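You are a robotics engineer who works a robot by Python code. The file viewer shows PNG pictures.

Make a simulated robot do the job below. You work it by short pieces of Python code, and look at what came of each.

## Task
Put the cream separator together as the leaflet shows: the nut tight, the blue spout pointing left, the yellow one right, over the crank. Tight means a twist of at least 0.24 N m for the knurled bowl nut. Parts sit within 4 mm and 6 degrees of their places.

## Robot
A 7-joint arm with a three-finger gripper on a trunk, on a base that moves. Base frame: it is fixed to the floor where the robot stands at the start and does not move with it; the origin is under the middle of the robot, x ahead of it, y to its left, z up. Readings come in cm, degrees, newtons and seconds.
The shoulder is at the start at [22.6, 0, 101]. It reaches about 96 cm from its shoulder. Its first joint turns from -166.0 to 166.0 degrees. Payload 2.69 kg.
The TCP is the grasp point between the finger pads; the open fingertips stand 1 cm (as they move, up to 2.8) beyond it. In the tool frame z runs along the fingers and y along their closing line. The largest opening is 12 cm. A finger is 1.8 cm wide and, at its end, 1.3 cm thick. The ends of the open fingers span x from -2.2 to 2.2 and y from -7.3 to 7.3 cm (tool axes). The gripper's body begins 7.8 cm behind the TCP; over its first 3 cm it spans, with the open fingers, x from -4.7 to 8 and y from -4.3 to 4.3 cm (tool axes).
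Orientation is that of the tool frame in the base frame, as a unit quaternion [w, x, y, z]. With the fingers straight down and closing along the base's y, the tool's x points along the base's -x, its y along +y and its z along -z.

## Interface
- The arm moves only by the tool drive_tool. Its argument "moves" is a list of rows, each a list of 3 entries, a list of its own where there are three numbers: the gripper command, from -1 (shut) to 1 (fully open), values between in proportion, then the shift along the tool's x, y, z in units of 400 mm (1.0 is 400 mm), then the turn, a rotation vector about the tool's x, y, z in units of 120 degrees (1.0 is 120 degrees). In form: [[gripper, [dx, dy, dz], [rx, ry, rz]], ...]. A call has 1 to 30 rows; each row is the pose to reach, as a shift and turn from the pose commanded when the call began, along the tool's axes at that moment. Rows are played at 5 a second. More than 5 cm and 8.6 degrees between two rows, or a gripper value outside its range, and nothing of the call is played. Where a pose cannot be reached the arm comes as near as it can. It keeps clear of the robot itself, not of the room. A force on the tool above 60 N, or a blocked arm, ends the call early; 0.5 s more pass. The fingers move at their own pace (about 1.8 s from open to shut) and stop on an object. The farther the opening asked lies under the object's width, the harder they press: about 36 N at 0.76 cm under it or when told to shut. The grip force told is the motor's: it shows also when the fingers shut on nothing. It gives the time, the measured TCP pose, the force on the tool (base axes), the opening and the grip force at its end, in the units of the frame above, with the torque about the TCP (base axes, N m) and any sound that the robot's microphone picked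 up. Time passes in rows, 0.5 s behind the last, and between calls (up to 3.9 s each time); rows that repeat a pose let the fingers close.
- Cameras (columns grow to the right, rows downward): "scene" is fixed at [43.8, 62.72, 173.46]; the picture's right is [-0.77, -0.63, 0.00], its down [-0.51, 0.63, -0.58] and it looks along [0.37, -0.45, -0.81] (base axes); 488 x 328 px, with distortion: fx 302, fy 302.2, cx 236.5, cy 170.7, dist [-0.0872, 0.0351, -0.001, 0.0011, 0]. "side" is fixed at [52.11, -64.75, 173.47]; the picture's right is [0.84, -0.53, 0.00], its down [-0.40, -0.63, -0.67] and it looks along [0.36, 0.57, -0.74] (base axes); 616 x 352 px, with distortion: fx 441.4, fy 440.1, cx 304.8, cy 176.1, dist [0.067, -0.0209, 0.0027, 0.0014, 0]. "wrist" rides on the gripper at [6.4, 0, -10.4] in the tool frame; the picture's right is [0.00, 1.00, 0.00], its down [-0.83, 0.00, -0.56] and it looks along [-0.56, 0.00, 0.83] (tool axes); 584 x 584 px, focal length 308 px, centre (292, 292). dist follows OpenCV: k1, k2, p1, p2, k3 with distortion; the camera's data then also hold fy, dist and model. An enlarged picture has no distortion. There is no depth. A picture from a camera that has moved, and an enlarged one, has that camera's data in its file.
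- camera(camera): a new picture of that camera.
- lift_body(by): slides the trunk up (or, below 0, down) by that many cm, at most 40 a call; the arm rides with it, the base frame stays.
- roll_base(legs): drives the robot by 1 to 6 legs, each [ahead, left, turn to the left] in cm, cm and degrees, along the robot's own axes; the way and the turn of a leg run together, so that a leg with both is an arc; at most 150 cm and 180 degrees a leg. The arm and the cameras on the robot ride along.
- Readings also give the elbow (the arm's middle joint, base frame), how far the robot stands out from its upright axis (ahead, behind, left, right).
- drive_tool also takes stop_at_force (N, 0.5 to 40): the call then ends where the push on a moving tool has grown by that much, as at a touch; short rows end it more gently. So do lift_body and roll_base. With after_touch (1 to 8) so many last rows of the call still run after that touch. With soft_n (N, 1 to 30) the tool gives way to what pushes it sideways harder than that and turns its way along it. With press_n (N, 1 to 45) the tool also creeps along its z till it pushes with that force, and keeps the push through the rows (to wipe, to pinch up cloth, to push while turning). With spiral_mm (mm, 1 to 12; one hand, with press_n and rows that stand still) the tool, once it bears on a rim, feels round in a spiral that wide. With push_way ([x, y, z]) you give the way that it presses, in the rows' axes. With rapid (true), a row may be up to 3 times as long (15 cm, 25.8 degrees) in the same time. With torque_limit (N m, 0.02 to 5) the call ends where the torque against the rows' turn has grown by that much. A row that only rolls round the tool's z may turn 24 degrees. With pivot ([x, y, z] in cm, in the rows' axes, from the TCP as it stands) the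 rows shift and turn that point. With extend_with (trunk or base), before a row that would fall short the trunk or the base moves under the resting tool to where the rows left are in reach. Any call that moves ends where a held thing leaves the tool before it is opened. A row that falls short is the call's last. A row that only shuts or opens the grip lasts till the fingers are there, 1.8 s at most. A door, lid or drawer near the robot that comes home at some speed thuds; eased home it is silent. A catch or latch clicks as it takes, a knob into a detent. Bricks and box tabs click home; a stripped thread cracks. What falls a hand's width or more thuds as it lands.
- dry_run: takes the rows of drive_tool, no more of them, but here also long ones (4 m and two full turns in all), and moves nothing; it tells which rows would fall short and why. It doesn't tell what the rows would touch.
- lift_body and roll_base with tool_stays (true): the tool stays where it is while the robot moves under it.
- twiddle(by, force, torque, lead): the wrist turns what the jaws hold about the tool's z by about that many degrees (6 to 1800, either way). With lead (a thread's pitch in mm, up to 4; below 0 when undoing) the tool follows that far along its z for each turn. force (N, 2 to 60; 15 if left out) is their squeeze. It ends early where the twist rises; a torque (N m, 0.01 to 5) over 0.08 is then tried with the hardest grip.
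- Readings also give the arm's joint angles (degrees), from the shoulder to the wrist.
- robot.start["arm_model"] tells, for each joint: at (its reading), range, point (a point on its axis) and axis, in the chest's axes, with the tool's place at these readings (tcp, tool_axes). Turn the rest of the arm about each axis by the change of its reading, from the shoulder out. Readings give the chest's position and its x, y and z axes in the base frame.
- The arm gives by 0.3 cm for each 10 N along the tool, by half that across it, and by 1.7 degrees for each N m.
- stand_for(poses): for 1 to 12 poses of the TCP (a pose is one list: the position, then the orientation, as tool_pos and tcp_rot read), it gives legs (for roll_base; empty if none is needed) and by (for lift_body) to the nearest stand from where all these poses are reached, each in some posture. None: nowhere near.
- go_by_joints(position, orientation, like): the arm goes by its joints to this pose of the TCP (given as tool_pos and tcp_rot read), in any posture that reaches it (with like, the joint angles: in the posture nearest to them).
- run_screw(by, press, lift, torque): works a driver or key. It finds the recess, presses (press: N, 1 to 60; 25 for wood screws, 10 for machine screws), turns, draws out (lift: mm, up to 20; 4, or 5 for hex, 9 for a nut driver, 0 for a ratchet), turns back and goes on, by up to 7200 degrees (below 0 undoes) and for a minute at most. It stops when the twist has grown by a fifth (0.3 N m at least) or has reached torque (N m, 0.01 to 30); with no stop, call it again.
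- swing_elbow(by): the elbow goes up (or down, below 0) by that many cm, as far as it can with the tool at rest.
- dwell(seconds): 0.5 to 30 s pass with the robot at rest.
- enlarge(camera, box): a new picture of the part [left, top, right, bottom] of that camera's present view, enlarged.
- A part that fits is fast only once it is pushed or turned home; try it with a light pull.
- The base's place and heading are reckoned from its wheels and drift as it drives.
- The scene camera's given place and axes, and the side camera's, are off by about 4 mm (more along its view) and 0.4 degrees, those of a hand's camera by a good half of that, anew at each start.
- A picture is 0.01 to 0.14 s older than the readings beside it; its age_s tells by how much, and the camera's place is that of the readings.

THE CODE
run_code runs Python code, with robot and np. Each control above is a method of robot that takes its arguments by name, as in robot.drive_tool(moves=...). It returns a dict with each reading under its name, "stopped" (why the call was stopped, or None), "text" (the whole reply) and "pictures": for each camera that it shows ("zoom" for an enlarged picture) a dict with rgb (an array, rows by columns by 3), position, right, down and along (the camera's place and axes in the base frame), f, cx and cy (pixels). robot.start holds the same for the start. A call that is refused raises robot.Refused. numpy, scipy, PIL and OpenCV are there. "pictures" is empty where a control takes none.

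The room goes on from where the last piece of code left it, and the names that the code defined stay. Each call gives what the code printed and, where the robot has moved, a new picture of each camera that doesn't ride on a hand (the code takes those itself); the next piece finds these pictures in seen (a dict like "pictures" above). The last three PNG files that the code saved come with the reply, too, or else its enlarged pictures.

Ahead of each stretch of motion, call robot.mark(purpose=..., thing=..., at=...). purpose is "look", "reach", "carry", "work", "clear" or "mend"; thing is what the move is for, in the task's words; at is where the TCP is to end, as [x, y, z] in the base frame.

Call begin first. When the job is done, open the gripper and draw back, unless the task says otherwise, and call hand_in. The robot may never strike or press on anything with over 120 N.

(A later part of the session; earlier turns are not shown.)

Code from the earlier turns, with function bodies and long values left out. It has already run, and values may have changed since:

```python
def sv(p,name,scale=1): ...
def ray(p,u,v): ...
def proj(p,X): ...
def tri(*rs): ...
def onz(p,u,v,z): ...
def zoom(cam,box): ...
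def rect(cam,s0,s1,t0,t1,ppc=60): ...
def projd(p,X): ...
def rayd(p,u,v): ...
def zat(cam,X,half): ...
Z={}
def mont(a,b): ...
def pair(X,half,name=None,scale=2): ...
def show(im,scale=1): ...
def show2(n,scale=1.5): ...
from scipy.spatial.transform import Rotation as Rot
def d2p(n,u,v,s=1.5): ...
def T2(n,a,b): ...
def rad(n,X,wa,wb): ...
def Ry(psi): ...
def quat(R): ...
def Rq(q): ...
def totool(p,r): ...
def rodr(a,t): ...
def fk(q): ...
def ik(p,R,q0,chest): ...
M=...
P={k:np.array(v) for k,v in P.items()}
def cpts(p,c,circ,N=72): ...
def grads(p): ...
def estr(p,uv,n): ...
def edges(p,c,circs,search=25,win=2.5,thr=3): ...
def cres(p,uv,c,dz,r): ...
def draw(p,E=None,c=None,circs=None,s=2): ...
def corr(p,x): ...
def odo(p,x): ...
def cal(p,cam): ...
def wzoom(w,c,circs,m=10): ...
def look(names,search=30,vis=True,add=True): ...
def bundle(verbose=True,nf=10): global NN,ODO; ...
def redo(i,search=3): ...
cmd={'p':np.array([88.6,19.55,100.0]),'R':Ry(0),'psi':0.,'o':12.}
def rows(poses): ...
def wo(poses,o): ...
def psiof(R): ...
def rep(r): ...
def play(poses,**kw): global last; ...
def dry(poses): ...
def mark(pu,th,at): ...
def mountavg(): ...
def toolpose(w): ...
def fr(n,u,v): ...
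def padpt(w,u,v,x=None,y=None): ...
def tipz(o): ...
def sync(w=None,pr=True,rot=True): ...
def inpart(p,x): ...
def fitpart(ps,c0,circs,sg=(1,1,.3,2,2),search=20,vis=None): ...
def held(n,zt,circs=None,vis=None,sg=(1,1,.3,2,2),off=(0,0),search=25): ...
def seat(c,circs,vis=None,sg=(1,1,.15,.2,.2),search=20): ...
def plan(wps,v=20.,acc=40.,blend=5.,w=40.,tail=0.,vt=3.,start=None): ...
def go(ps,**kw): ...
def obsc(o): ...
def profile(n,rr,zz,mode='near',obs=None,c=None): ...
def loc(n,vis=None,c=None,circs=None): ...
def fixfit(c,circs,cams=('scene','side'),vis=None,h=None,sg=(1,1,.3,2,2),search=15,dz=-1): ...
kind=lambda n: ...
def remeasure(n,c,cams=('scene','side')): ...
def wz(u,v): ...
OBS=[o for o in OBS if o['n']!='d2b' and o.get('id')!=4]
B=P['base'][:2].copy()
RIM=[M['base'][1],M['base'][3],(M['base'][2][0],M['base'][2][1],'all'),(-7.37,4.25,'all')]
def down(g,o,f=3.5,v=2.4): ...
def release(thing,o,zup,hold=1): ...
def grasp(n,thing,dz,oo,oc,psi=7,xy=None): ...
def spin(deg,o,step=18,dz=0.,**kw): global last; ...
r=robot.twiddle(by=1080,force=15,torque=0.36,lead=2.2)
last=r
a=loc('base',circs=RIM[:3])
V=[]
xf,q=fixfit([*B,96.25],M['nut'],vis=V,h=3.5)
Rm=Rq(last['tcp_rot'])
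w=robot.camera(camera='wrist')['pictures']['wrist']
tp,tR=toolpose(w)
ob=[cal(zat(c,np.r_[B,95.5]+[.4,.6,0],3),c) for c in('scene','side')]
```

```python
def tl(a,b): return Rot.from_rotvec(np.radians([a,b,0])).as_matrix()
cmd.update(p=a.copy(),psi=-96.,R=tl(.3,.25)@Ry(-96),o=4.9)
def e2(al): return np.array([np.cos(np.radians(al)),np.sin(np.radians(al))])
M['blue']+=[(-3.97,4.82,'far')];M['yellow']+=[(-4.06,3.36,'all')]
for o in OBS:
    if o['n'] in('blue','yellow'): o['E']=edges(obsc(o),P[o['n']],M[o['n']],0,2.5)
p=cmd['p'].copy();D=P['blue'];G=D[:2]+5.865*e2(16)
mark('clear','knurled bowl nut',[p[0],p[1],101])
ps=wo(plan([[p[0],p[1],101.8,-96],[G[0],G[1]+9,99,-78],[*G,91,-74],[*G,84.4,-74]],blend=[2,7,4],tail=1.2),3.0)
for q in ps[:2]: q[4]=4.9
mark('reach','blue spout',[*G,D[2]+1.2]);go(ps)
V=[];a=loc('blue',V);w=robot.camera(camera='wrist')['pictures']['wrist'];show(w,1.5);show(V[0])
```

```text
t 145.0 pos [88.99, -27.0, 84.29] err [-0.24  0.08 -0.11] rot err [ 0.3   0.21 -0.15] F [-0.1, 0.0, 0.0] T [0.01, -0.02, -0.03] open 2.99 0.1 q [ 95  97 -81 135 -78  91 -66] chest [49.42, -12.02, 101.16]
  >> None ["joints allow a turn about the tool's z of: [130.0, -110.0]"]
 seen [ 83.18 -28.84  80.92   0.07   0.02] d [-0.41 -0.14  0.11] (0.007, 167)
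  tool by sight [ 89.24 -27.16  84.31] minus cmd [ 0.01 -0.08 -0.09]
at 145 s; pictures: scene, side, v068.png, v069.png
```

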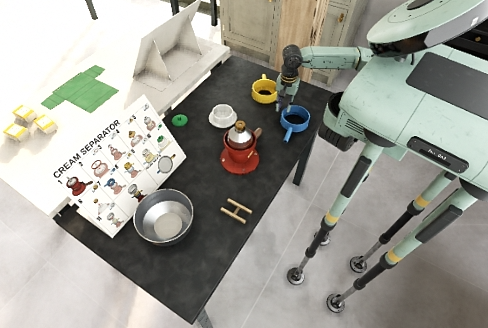

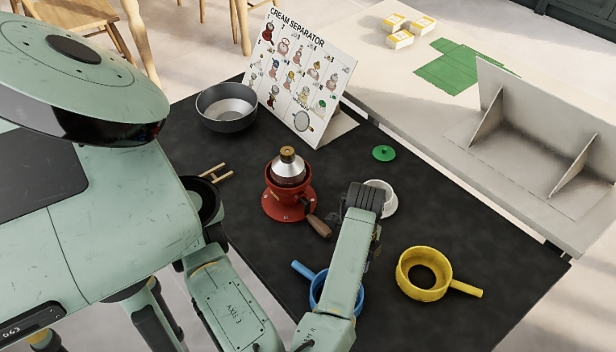

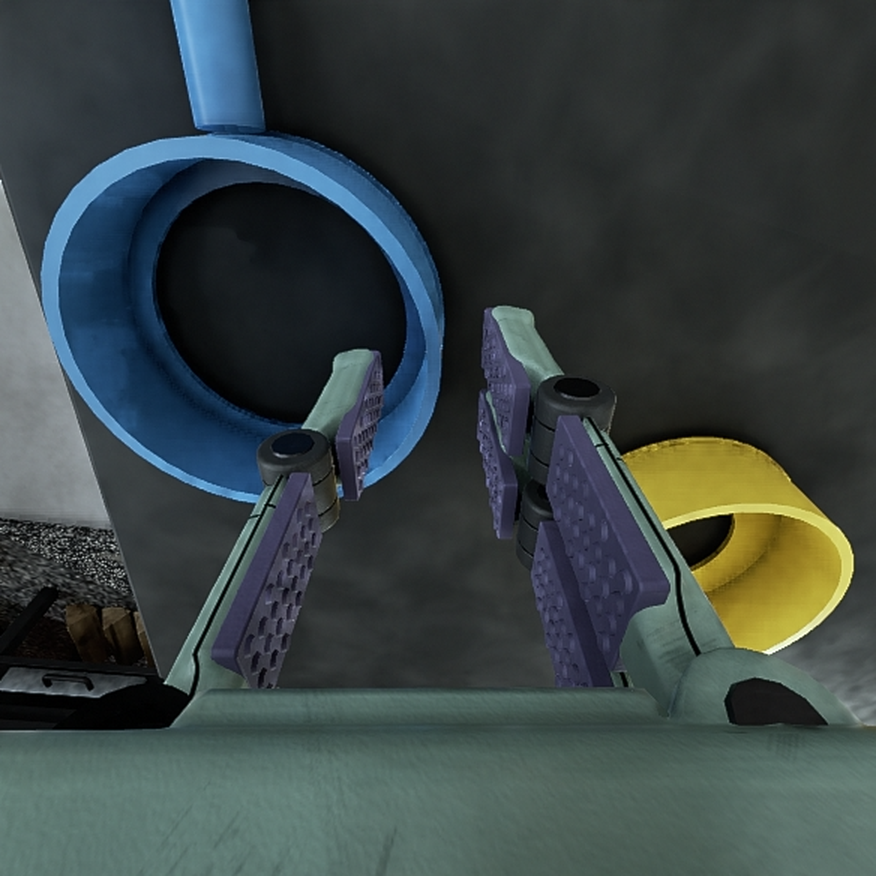

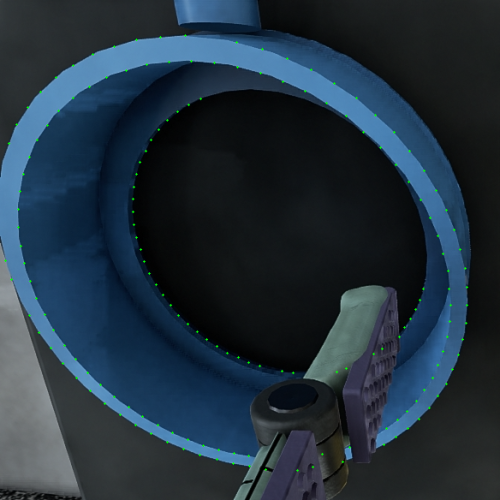

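```python
cmd['p']=a;r=grasp('blue','blue spout',1.2,2.2,0.,psi=-74,xy=G)
V=[];x=held('blue',1.2,vis=V,off=(0,-5.865))
xf,q=fixfit(P['blue'],M['blue'],('scene',),vis=V,sg=(1,1,.02,2,2));print(xf,q)
show(np.hstack(V),1.2)
```

```text
t 147.4 pos [88.97, -26.76, 81.82] err [-0.26  0.32 -0.19] rot err [ 0.23  0.11 -0.15] F [1.2, -0.5, -0.1] T [0.05, -0.02, -0.03] open 0.3 33.4 q [ 95  96 -84 136 -81  90 -65] chest [49.42, -12.02, 101.16]
  >> None ['mean force: [0.34, -0.13, 0.01]', "joints allow a turn about the tool's z of: [190.0, -100.0]"]
 held blue [ 83.17 -28.79  80.9    0.14   0.1 ] in tool [-0.14 -5.86  1.2 ] (0.007, 142)
[ 83.62 -28.69  80.81   0.05   0.04] (0.008, 163)
at 147 s; pictures: scene, side, v070.png
```

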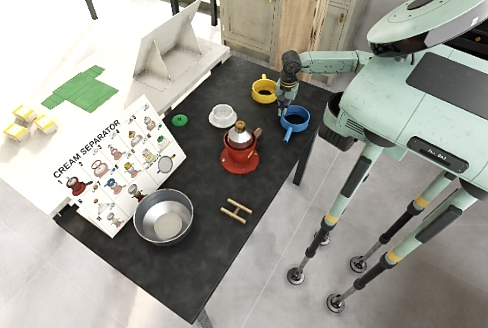

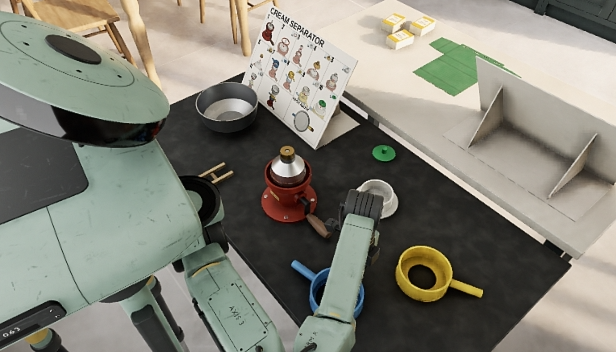

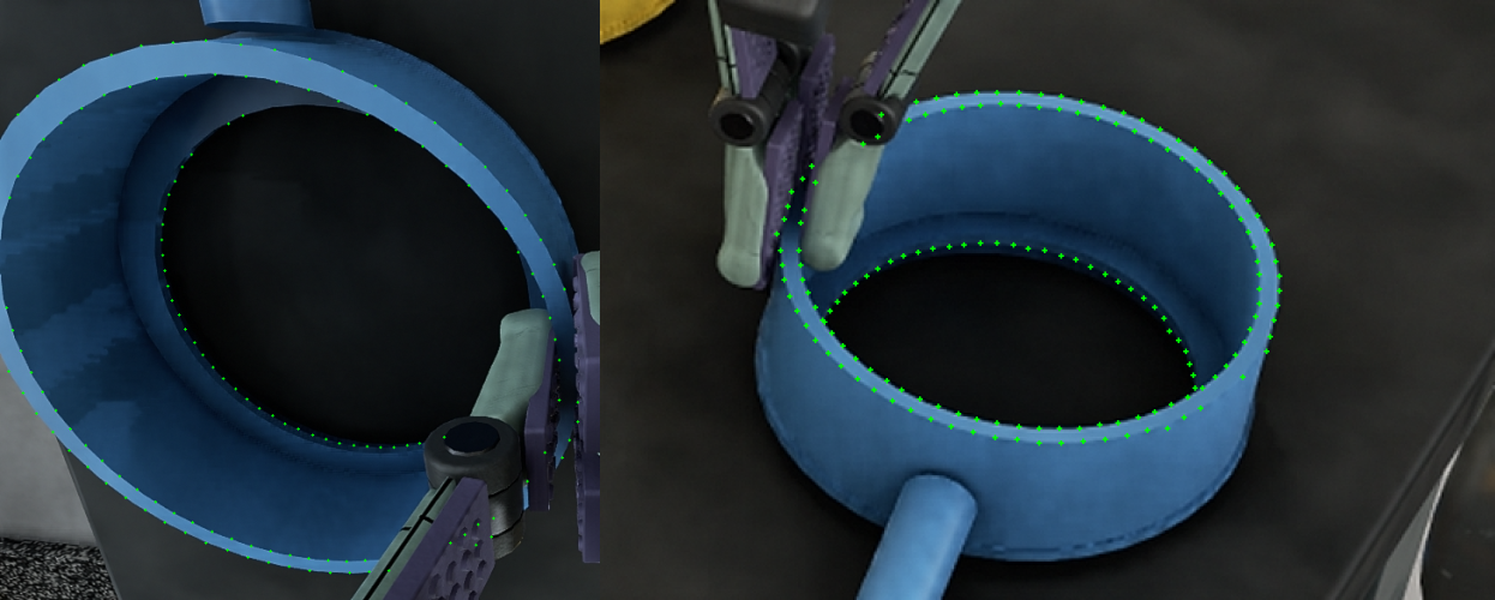

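```python
p=cmd['p'].copy();PS=-82.8;T=B-(Ry(PS)@[-.14,-5.86,0])[:2]
ps=wo(plan([[p[0],p[1],95,-74],[p[0]+1.2,p[1]+6,104.5,-77],[*T,104.8,PS],[*T,98.4,PS]],blend=[4,4,2],tail=1.2),0)
mark('carry','blue spout',[*T,93.7]);go(ps)
V=[];x=held('blue',1.2,vis=V,off=(-.14,-5.86),sg=(1,1,.5,4,4))
xf,q=fixfit([*B,97.1],M['blue'],vis=V,sg=(1,1,.5,4,4));print(xf,q,xf[:2]-B)
show(np.hstack(V),.75);show(robot.camera(camera='wrist')['pictures']['wrist'],1.5)
Z['s']=pair(np.r_[B+[0,2],91],13);show2('s')
```

```text
t 151.3 pos [95.1, 3.93, 98.2] err [-0.28  0.26 -0.2 ] rot err [0.31 0.18 0.18] F [0.4, -0.1, -0.7] T [-0.04, -0.05, -0.01] open 0.3 33.2 q [ 40 111 -70 116 -62  98 -16] chest [49.42, -12.02, 101.14]
  >> None ["joints allow a turn about the tool's z of: [190.0, -160.0]"]
 held blue [89.24  2.55 97.17  0.18 -0.2 ] in tool [-0.14 -5.86  1.23] (0.007, 145)
[89.52  2.84 97.07 -0.13 -0.24] (0.007, 308) [-0.07  0.04]
at 151 s; pictures: scene, side, v071.png, v072.png, v073.png
```

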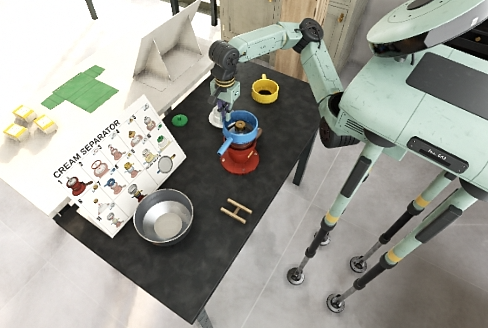

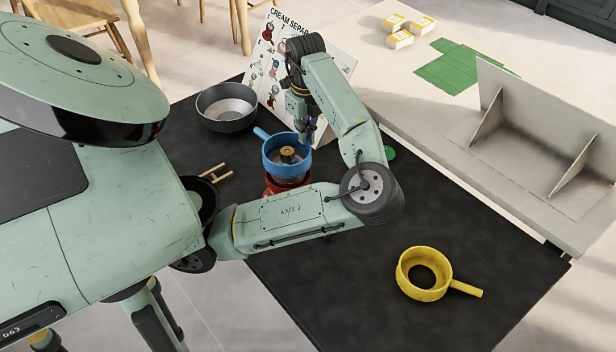

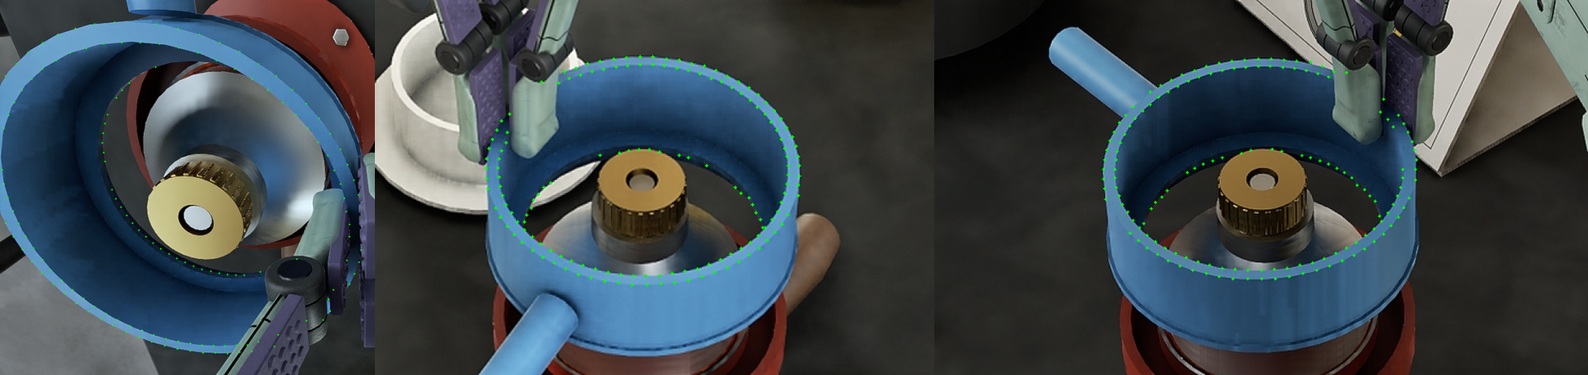

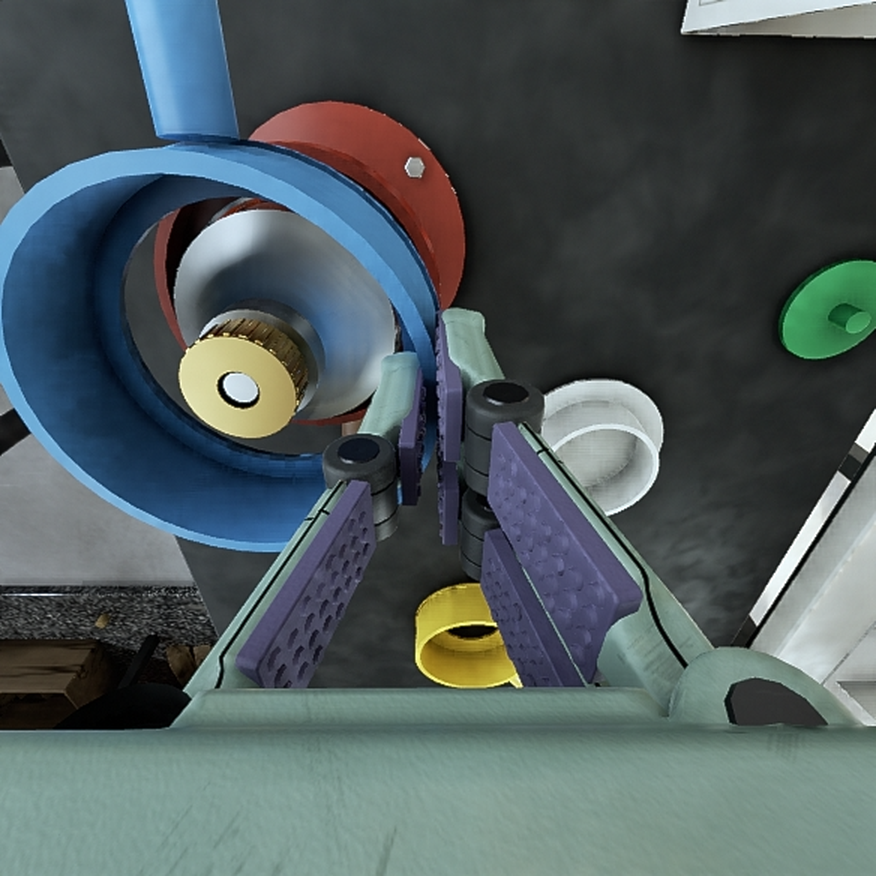

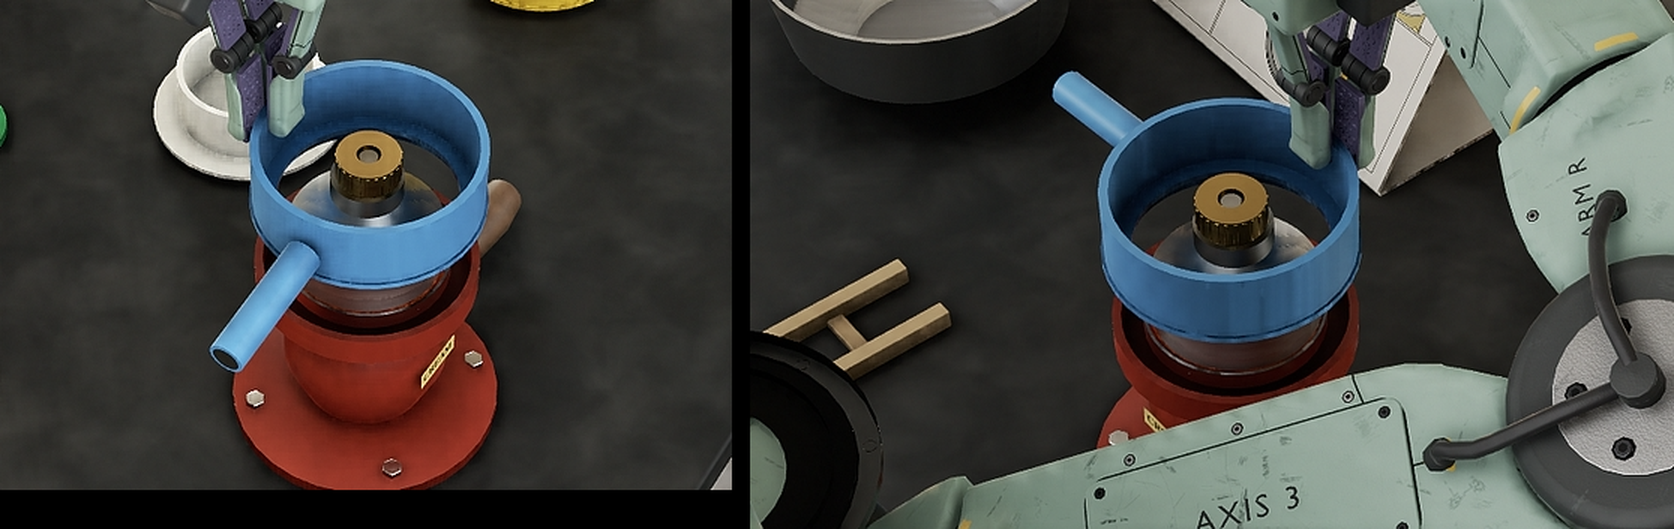

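```python
def az(X,c=None):
    d=X[:2]-(B if c is None else c[:2]);return round(float(np.degrees(np.arctan2(d[1],d[0]))),2),round(float(np.linalg.norm(d)),2)
def frz(n,u,v,z):
    o,d=fr(n,u,v);return o+d*(z-o[2])/d[2]
X,e=tri(fr('s',225,359),fr('s',1065,88));print(X,e,az(X,xf));sa=az(X,xf)[0]
print('bolts',[az(frz('s',*uv,77.6)) for uv in[(255,398),(392,467),(473,358)]])
assert abs(sa-97.2)<2
p=cmd['p'];cmd['p'][2]=xf[2]+1.2
down([p[0]+.06,p[1]-.03,93.3,PS],0,f=4)
V=[];xf,q=fixfit([*B,92.5],M['blue'][:2],vis=V,sg=(1,1,.5,4,4));print(xf,q,xf[:2]-B)
show(np.hstack(V))
```

```text
[87.72 16.27 93.91] [np.float64(0.06699240606880363), np.float64(0.06699240606877627)] (97.61, 13.55)
bolts [(51.76, 6.59), (142.33, 6.56), (-127.16, 6.59)]
t 154.4 pos [95.07, 3.82, 93.75] err [0. 0. 0.] rot err [0.31 0.18 0.18] F [-0.4, 0.3, 0.2] T [-0.02, -0.05, 0.01] open 0.3 33.0 q [ 40 108 -74 120 -66  94 -15] chest [49.41, -12.02, 101.14]
  >> stopped in row 12: the force on the tool changed by as much as was asked; the commanded pose now lies on the row's line, as far along as the tool got ["joints allow a turn about the tool's z of: [190.0, -160.0]", "stopped in row 12: the force on the tool changed by as much as was asked; the commanded pose now lies on the row's line, as far along as the tool got"]
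[89.52  2.82 92.49  0.01  0.01] (0.008, 254) [-0.07  0.02]
at 154 s; pictures: scene, side, v074.png
```

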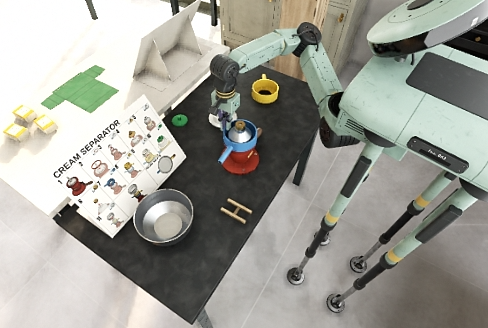

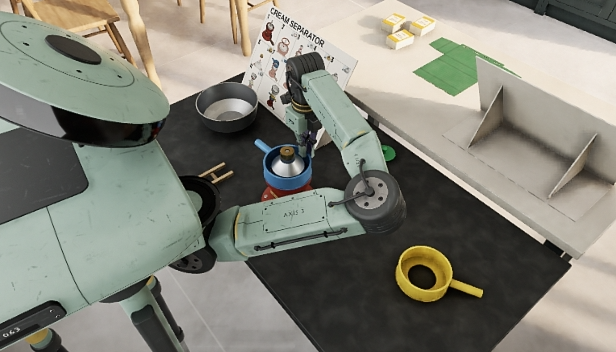

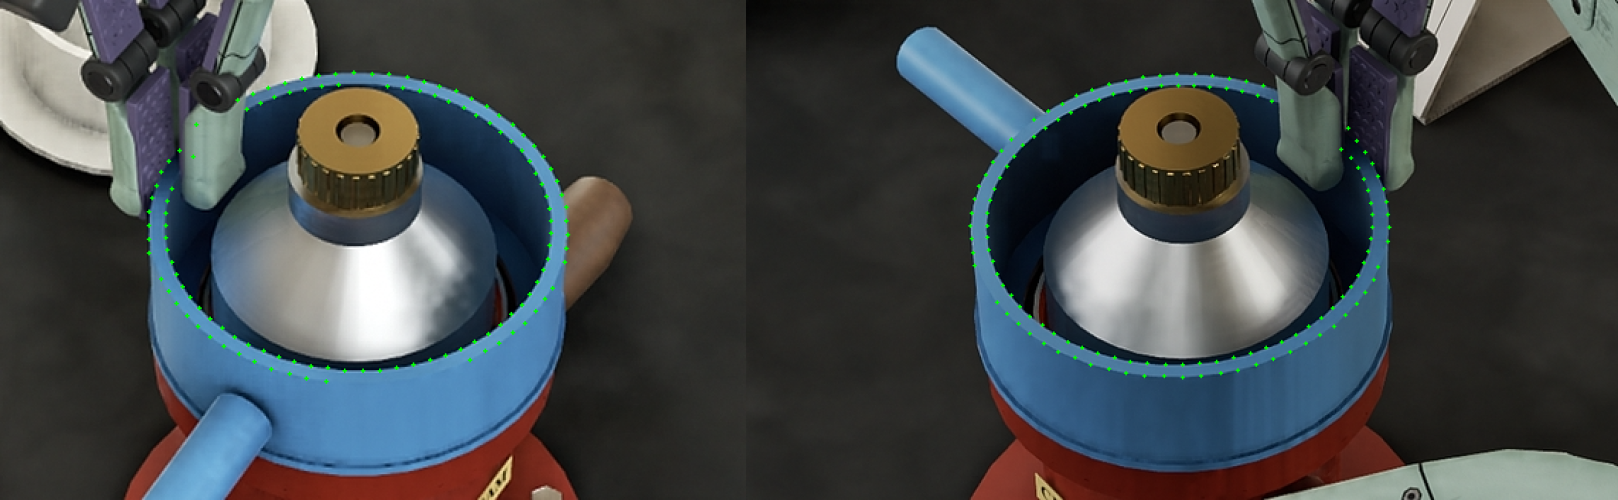

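```python
P['blue_']=xf[:3].copy()
cmd['p']=xf[:3]-Ry(PS)@[-.14,-5.86,1.22];p=cmd['p'].copy();D=P['yellow'];G=D[:2]+5.865*e2(38.5)
mark('clear','blue spout',[p[0],p[1],98]);go([[*p,PS,1.0]]+wo(plan([[p[0],p[1],97,PS]],v=8,acc=25),1.0))
ps=wo(plan([[p[0]+.6,p[1]-.5,100.5,PS],[G[0]-3,G[1]+8,97,-56],[*G,90,-51.5],[*G,84.6,-51.5]],blend=[2.5,7,4],tail=1.2),2.4)
mark('reach','yellow spout',[*G,D[2]+.8]);go(ps)
V=[];a=loc('yellow',V);xf,q=fixfit([*B,92.5],M['blue'][:2],vis=V);print(xf,q);show(np.hstack(V),.75)
```

```text
t 155.8 pos [95.12, 3.87, 97.16] err [-0.19  0.17  0.16] rot err [0.31 0.18 0.18] F [0.0, 0.2, 0.1] T [-0.02, -0.03, 0.03] open 1.0 0.0 q [ 40 110 -71 117 -63  97 -16] chest [49.42, -12.01, 101.14]
  >> None ["joints allow a turn about the tool's z of: [190.0, -160.0]"]
t 159.5 pos [109.04, -31.2, 84.44] err [-0.04  0.17 -0.16] rot err [-0.1   0.05  0.06] F [-0.5, 0.5, -0.7] T [-0.03, 0.04, -0.01] open 2.4 0.0 q [  69   96  -85   96  -84   94 -102] chest [49.23, -11.95, 101.1]
  >> None ["joints allow a turn about the tool's z of: [280.0, -70.0]"]
 seen [104.07 -35.2   81.16   0.04   0.06] d [-0.42 -0.18 -0.06] (0.007, 189)
  tool by sight [109.18 -31.3   84.42] minus cmd [ 0.1   0.07 -0.18]
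[89.62  2.82 92.49  0.05  0.01] (0.007, 284)
at 160 s; pictures: scene, side, v075.png
```

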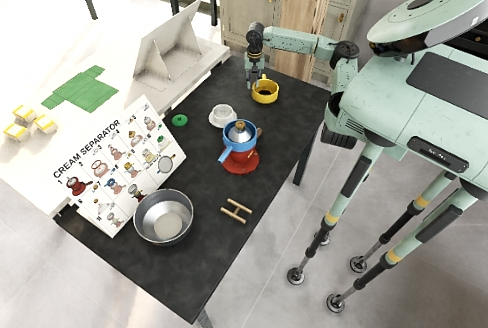

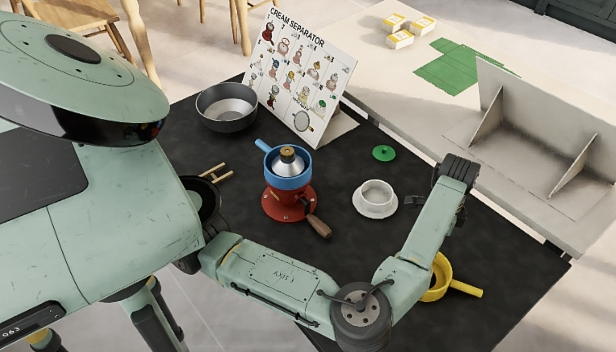

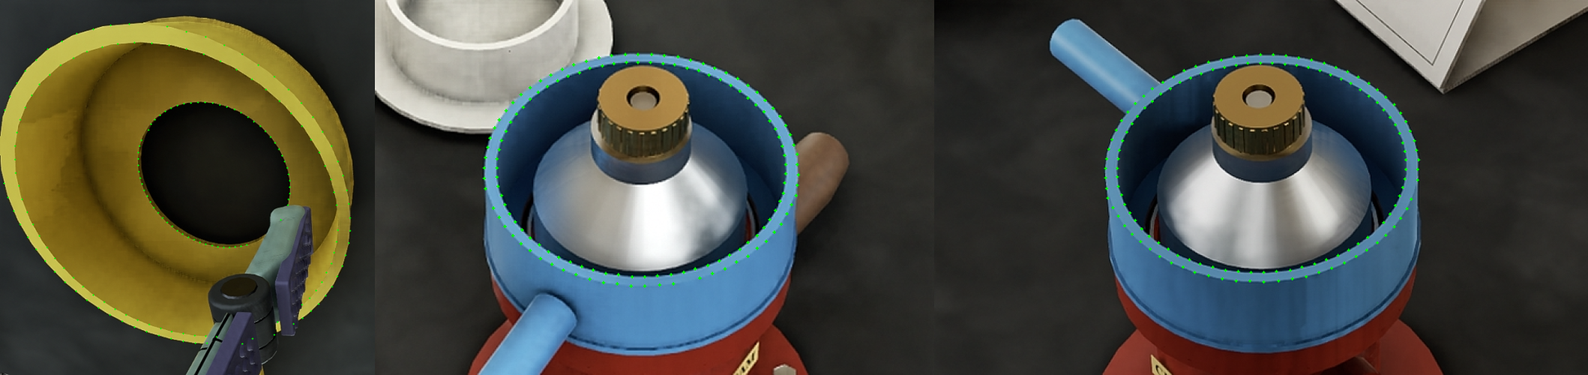

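```python
P['blue_']=xf[:3].copy()
cmd['p']=a;r=grasp('yellow','yellow spout',.8,2.4,0.,psi=-51.5,xy=G)
x=held('yellow',.8,off=(0,-5.865));tp,tR=toolpose(robot.camera(camera='wrist')['pictures']['wrist']);H=tR.T@(x[:3]-tp)
assert .1<r['opening']<.7 and np.linalg.norm(H-[0,-5.865,.8])<.5
p=cmd['p'].copy();PS=-82.7;T=P['blue_'][:2]-(Ry(PS)@H)[:2]
ps=wo(plan([[p[0],p[1],91,-51.5],[100,-10,104.5,-74],[*T,104.6,PS],[*T,99.8,PS]],blend=[4,6,2],tail=1.5),0)
mark('carry','yellow spout',[*T,97.7]);go(ps)
V=[];x=held('yellow',H[2],off=H[:2],sg=(1,1,.5,4,4))
xf,q=fixfit([*B,99],M['yellow'][:2],vis=V,sg=(1,1,.5,4,4));print(xf,q,xf[:2]-P['blue_'][:2])
show(np.hstack(V),.75)
Z['s']=pair(np.r_[B+[1,-3],93],13);show2('s')
```

```text
t 161.8 pos [108.73, -31.13, 82.09] err [-0.35  0.24  0.07] rot err [0.05 0.1  0.06] F [0.5, 0.3, 0.2] T [-0.02, 0.0, -0.02] open 0.31 33.1 q [  69   94  -87   96  -86   92 -101] chest [49.24, -11.95, 101.1]
  >> None ['mean force: [-0.6, 0.27, -0.22]', "joints allow a turn about the tool's z of: [280.0, -70.0]"]
 held yellow [104.34 -35.12  81.15   0.2    0.18] in tool [-0.13 -5.85  0.85] (0.01, 171)
t 166.0 pos [95.3, 3.76, 99.98] err [-0.11  0.06  0.18] rot err [0.47 0.19 0.08] F [0.4, -0.2, -0.7] T [0.02, -0.08, 0.04] open 0.29 33.4 q [ 41 114 -69 114 -59  97 -18] chest [49.29, -12.07, 101.14]
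  >> None ["joints allow a turn about the tool's z of: [190.0, -160.0]"]
 held yellow [89.25  2.74 99.05  0.52 -0.3 ] in tool [-0.14 -5.87  0.92] (0.008, 181)
[89.57  2.84 99.04  0.42 -0.48] (0.007, 250) [-0.06  0.02]
at 166 s; pictures: scene, side, v076.png, v077.png
```

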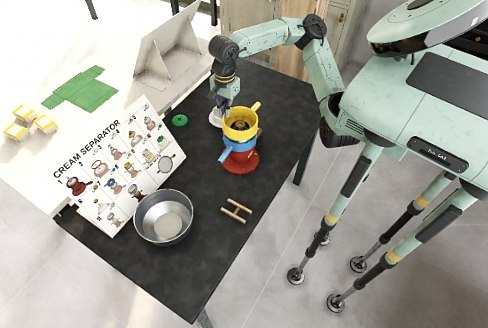

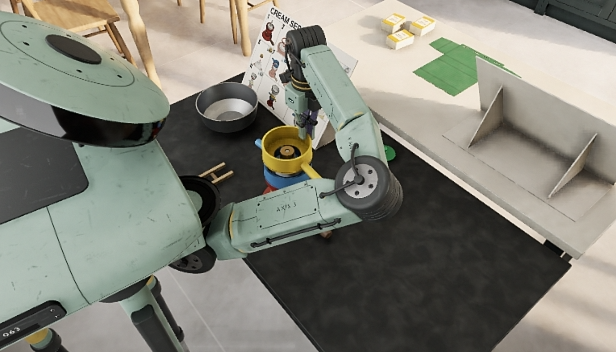

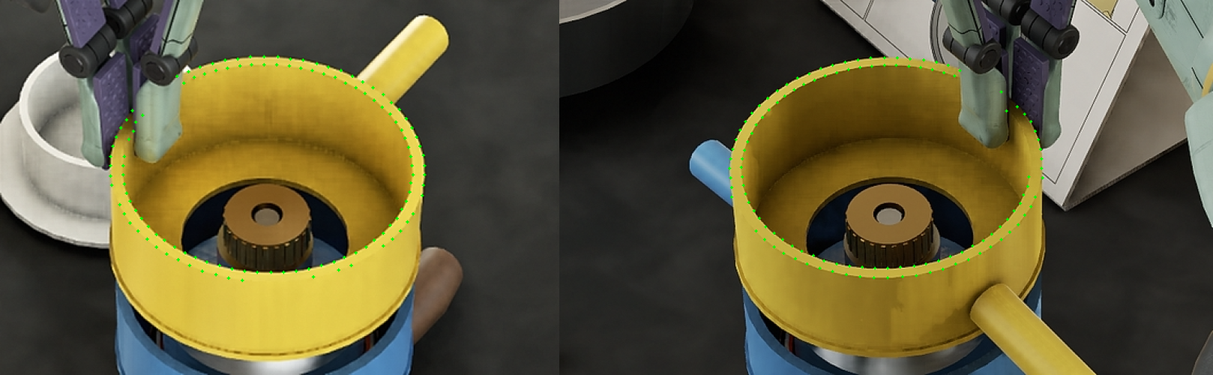

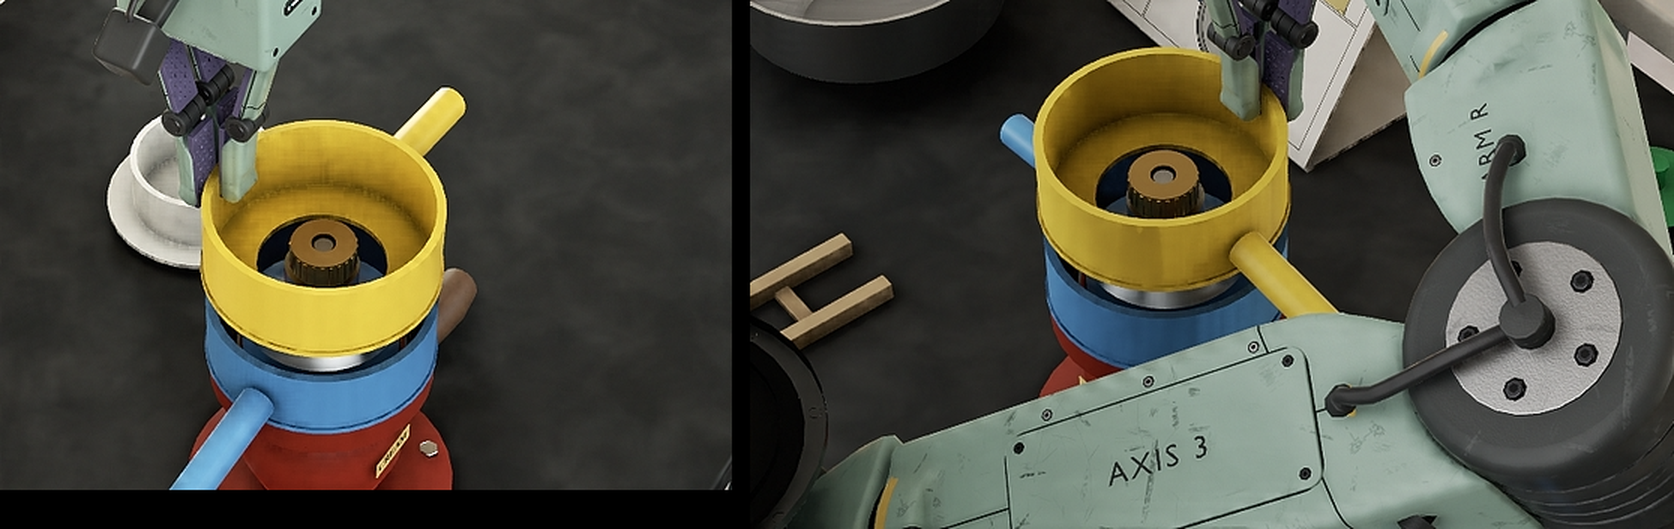

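```python
sa=az(frz('s',454,99,xf[2]-3.3),xf);print(sa);assert abs(sa[0]+82.7)<2.5
p=cmd['p'];cmd['p'][2]=xf[2]+.9
down([p[0]+.02,p[1]-.06,97.3,PS],0,f=4,v=2)
V=[];xf,q=fixfit([*B,96.85],M['yellow'][:2],vis=V,sg=(1,1,.5,4,4));print(xf,q,xf[:2]-B)
show(np.hstack(V))
```

```text
(-83.17, 13.51)
t 168.2 pos [95.13, 3.72, 97.86] err [0. 0. 0.] rot err [0.31 0.18 0.08] F [-0.2, 0.1, 1.0] T [-0.04, -0.05, 0.03] open 0.29 34.4 q [ 41 113 -71 116 -61  95 -17] chest [49.27, -12.07, 101.14]
  >> stopped in row 8: the force on the tool changed by as much as was asked; the commanded pose now lies on the row's line, as far along as the tool got ["joints allow a turn about the tool's z of: [190.0, -160.0]", "stopped in row 8: the force on the tool changed by as much as was asked; the commanded pose now lies on the row's line, as far along as the tool got"]
[89.57  2.65 96.91  0.13  0.1 ] (0.007, 254) [-0.01 -0.15]
at 168 s; pictures: scene, side, v078.png
```

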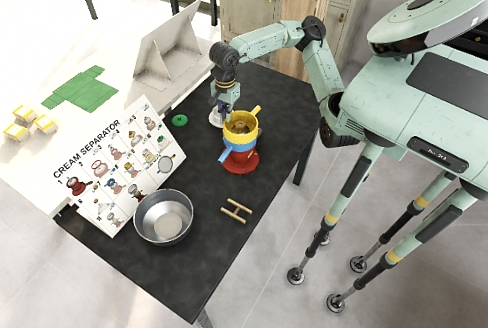

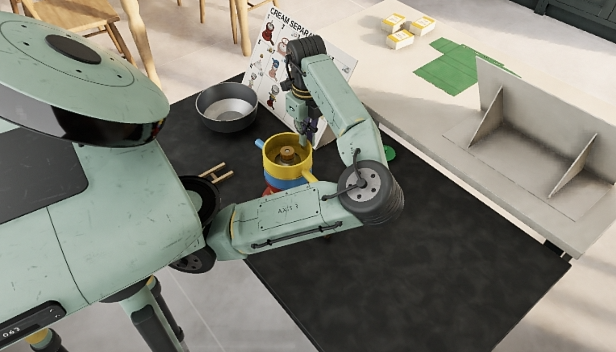

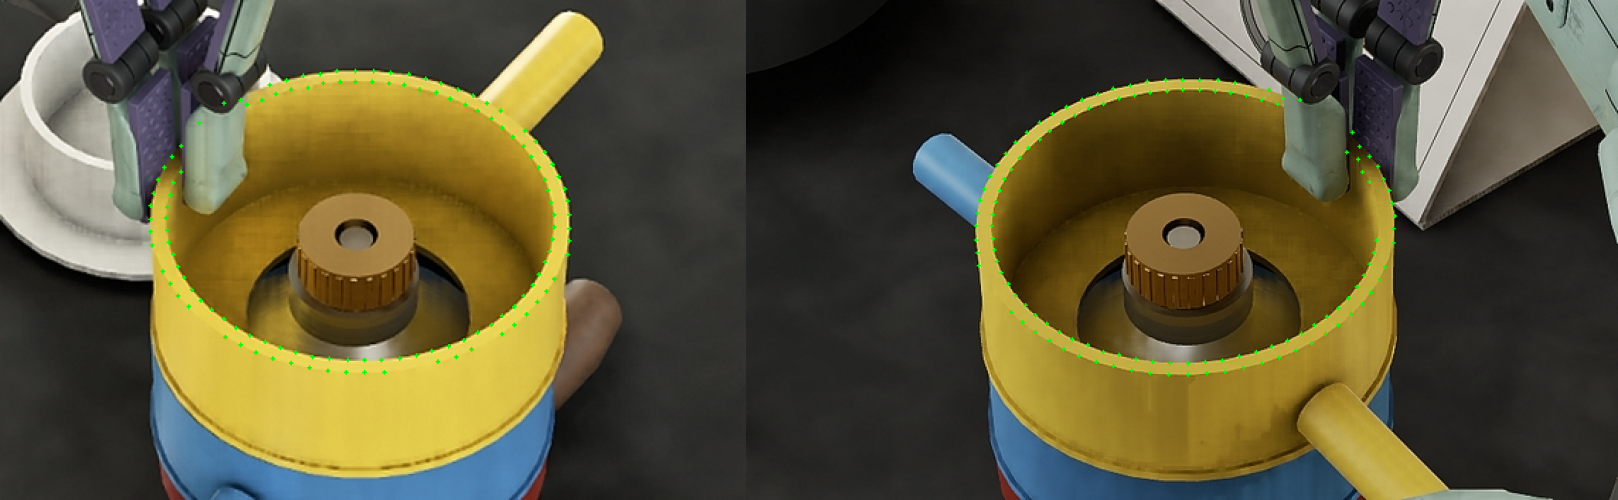

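```python
cmd['p']=xf[:3]-Ry(PS)@[-.14,-5.87,.9];p=cmd['p']+[0,.1,0];D=P['white']
mark('clear','yellow spout',[p[0],p[1],101]);go([[*p,PS,0],[*p,PS,1.6]]+wo(plan([[p[0],p[1],101.5,PS]],v=10,acc=30,start=[*p,PS]),1.6))
ps=wo(plan([[p[0]+1.5,p[1]-1.2,103,-81],[D[0]-2,D[1]+2,101,-63],[D[0],D[1],93,-60],[D[0],D[1],83.5,-60]],blend=[2.5,5,4],tail=1.2),10.6)
mark('reach','white float chamber',[D[0],D[1],D[2]-.3]);go(ps);print(last['elbow'])
V=[];a=loc('white',V);xf,q=fixfit([*B,96.9],M['yellow'][:2],vis=V);print(xf,q);show(np.hstack(V),.75)
Z['e']=pair(np.array(last['elbow']),12);show2('e')
```

```text
t 170.0 pos [95.1, 3.71, 101.45] err [-0.28  0.07 -0.05] rot err [0.31 0.18 0.24] F [-0.6, 0.1, 0.3] T [0.0, 0.04, -0.01] open 1.61 0.1 q [ 41 115 -68 112 -58  99 -18] chest [49.27, -12.07, 101.14]
  >> None ["joints allow a turn about the tool's z of: [190.0, -160.0]"]
t 173.3 pos [109.45, -10.03, 83.41] err [-0.33  0.29 -0.09] rot err [ 0.31  0.08 -0.  ] F [0.1, -0.3, 0.8] T [-0.04, -0.03, 0.02] open 10.57 0.1 q [ 49  97 -87 102 -82  92 -67] chest [49.29, -12.12, 101.07]
  >> None ["joints allow a turn about the tool's z of: [240.0, -100.0]"]
[85.29, -36.56, 105.28]
 seen [109.48 -10.44  80.63  -0.     0.05] d [-0.3  -0.12  0.01] (0.005, 127)
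  tool by sight [109.78 -10.18  83.44] minus cmd [-0.    0.14 -0.06]
[89.57  2.67 96.9   0.01 -0.  ] (0.007, 281)
at 173 s; pictures: scene, side, v079.png, v080.png
```

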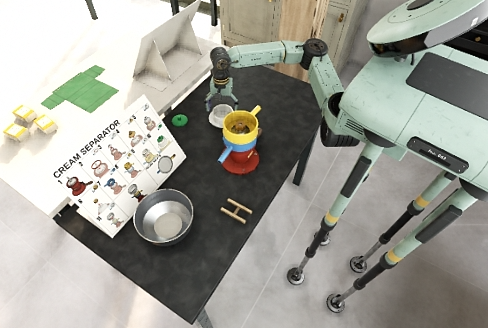

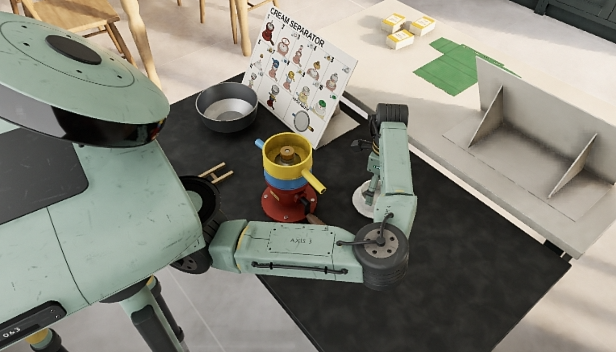

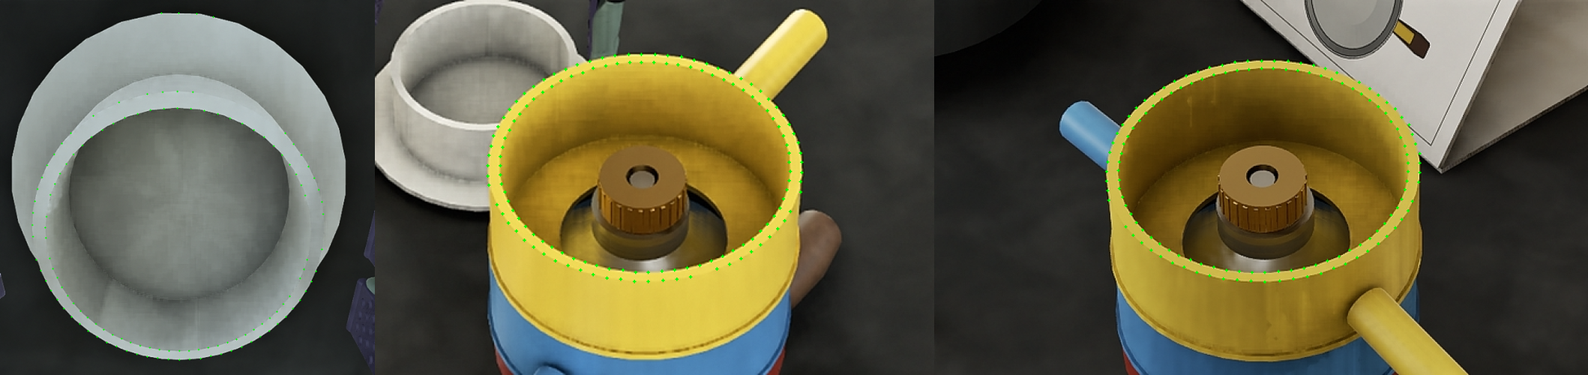

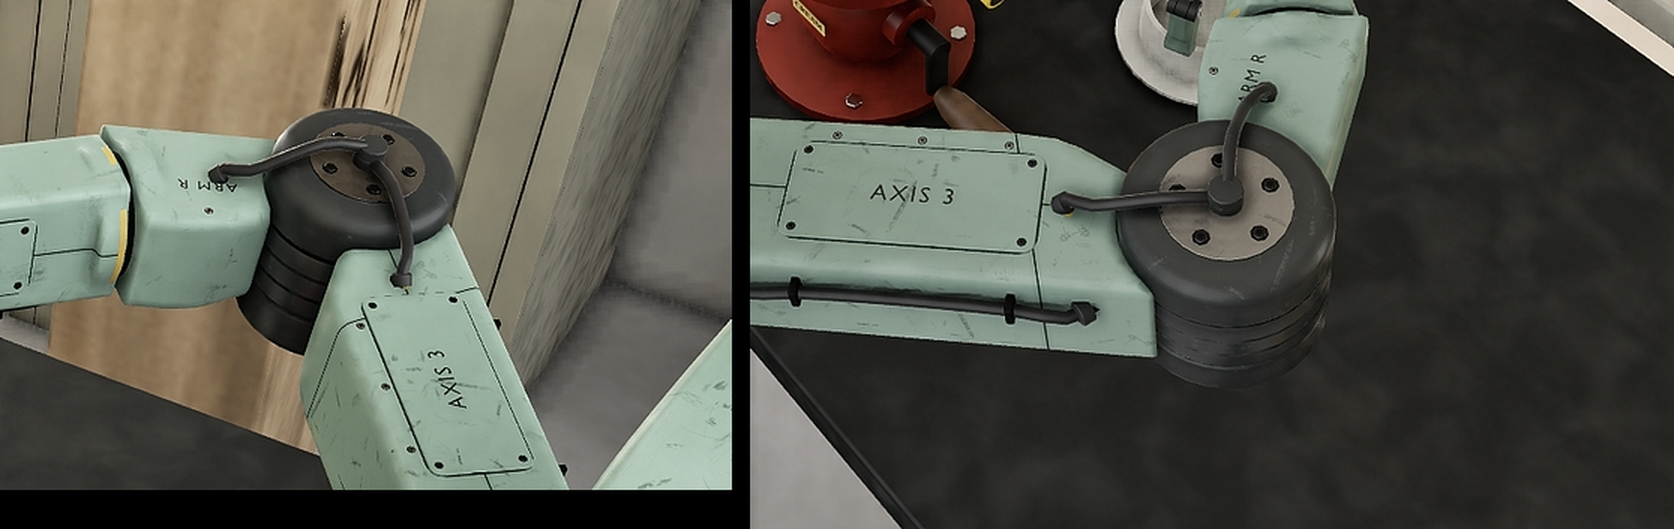

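```python
print(tri(fr('e',362,160),fr('e',1227,203)))
P['yellow_']=xf[:3].copy()
cmd['p']=a;r=grasp('white','white float chamber',-.2,10.3,8.8,psi=-60)
x=held('white',-.2);tp,tR=toolpose(robot.camera(camera='wrist')['pictures']['wrist']);H=tR.T@(x[:3]-tp)
assert 8.9<r['opening']<9.3 and r['finger_force']>8
p=cmd['p'].copy();PS=-50;TG=np.array([89.58,2.72]);T=TG-(Ry(PS)@H)[:2]
ps=wo(plan([[p[0],p[1],97,-60],[p[0]-4,p[1]+2.5,104.5,-57],[*T,105,PS],[*T,102.2,PS]],blend=[4,4,1.3],tail=1.5),8.8)
mark('carry','white float chamber',[*T,100.7]);go(ps)
V=[];x=held('white',H[2],off=H[:2],sg=(1,1,.5,4,4))
xf,q=fixfit([*B,102.4],M['white'],vis=V,sg=(1,1,.5,4,4));print(xf,q,xf[:2]-TG)
show(np.hstack(V))
```

```text
(array([ 85.19, -36.9 , 109.91]), [np.float64(0.12170201327445206), np.float64(0.12170201327443353)])
t 175.5 pos [109.65, -10.07, 80.34] err [-0.13  0.25 -0.08] rot err [ 0.37  0.18 -0.  ] F [-0.7, 0.2, -0.2] T [0.01, -0.07, 0.02] open 9.18 13.6 q [ 49  95 -90 103 -85  89 -67] chest [49.29, -12.12, 101.07]
  >> None ['mean force: [-0.04, 0.06, 0.07]', "joints allow a turn about the tool's z of: [240.0, -100.0]"]
 held white [109.73 -10.38  80.52  -0.01   0.15] in tool [-0.07  0.01 -0.24] (0.006, 137)
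t 179.4 pos [89.27, 2.72, 102.22] err [-0.26 -0.05  0.02] rot err [0.35 0.21 0.1 ] F [-0.2, -0.1, -1.2] T [-0.03, -0.01, 0.0] open 9.18 12.9 q [ 43 113 -60 121 -54 101 -42] chest [49.29, -12.12, 101.07]
  >> None ["joints allow a turn about the tool's z of: [220.0, -140.0]"]
 held white [ 89.38   2.4  102.45  -0.19   0.15] in tool [-0.07  0.01 -0.24] (0.005, 144)
[ 89.56   2.58 102.46  -0.03  -0.01] (0.009, 286) [-0.02 -0.14]
at 179 s; pictures: scene, side, v081.png
```

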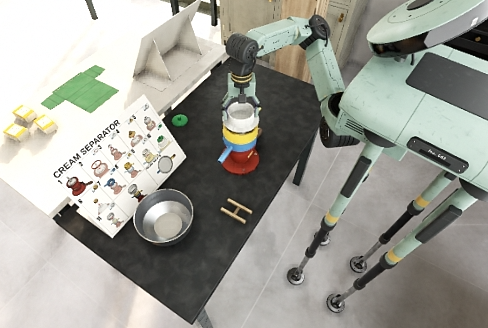

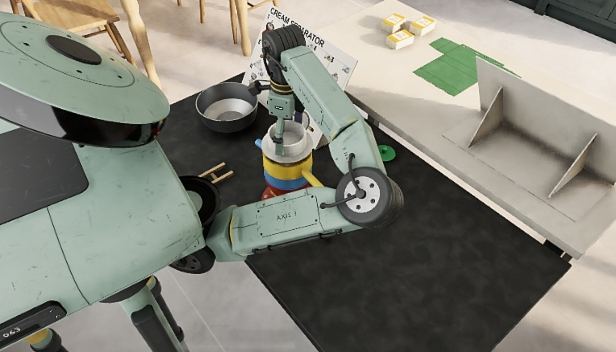

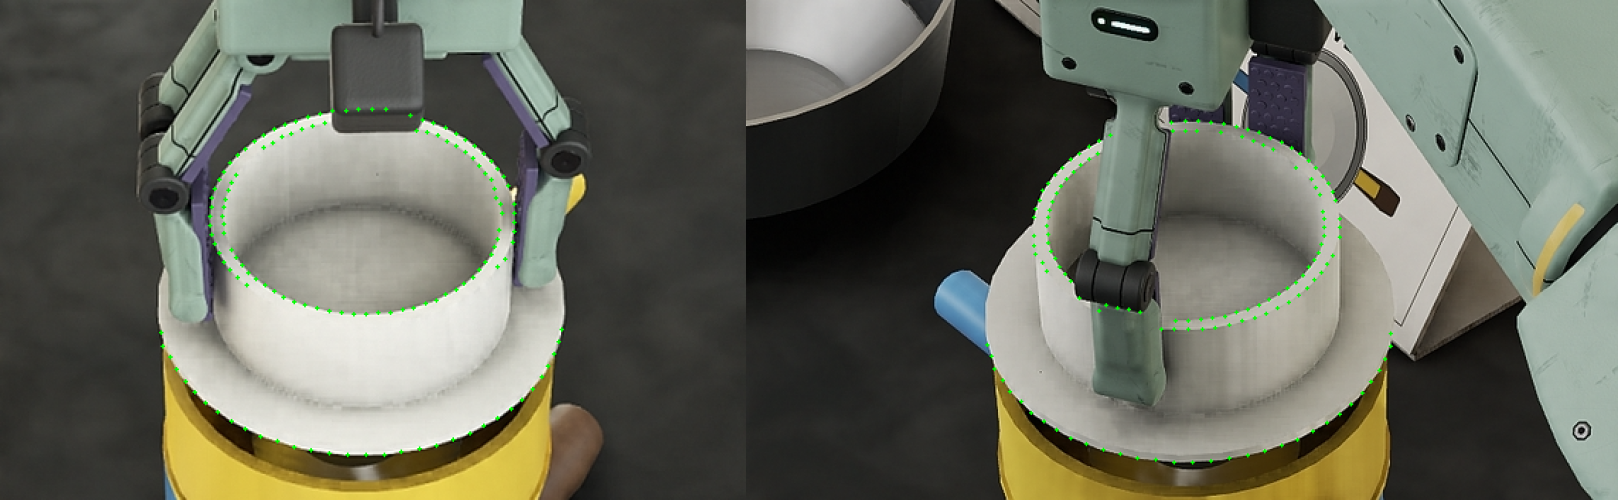

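```python
cmd['p']=xf[:3]-Ry(PS)@H;p=cmd['p'].copy()
down([p[0]+.02,p[1]+.13,100.1,PS],8.8,f=4,v=1.6)
V=[];xf,q=fixfit([*B,100.8],M['white'],vis=V,sg=(1,1,.5,4,4));print(xf,q,xf[:2]-B)
show(np.hstack(V))
profile('white',np.arange(3.9,4.4,.02),np.arange(-4.4,-2.8,.03),'far')
chest=np.array(last['chest position']);q,e=ik(P['float']+[0,0,1.5],Ry(-30),np.array([24,93,-92,59,-87,89,-120.]),chest);print(q,e,fk(q)[2]+chest)
```

```text
t 181.6 pos [89.48, 3.05, 100.51] err [0. 0. 0.] rot err [0.35 0.21 0.1 ] F [0.1, 0.5, 0.8] T [0.01, -0.04, 0.0] open 9.18 12.9 q [ 43 112 -62 123 -56 100 -42] chest [49.29, -12.12, 101.07]
  >> stopped in row 8: the force on the tool changed by as much as was asked; the commanded pose now lies on the row's line, as far along as the tool got ["joints allow a turn about the tool's z of: [220.0, -140.0]", "stopped in row 8: the force on the tool changed by as much as was asked; the commanded pose now lies on the row's line, as far along as the tool got"]
[ 89.61   2.78 100.69  -0.06  -0.14] (0.008, 291) [ 0.03 -0.02]
white far [(-2.93, 4.0, 4.6), (-3.56, 3.94, 4.1), (-3.77, 4.12, 4.0), (-3.98, 4.3, 3.8), (-3.71, 4.4, 3.6)]
[  15.76   95.27  -94.41   58.18  -83.19   89.05 -107.85] 2.5841743608410818e-05 [[ 59.29 -12.12 111.07]
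 [ 59.29 -12.12 101.07]
 [ 69.64 -15.04 102.06]
 [ 94.76 -18.49 104.11]
 [105.67 -13.35 104.34]
 [123.82   3.07 103.93]
 [123.81   3.07  96.93]]
at 182 s; pictures: scene, side, v082.png
```

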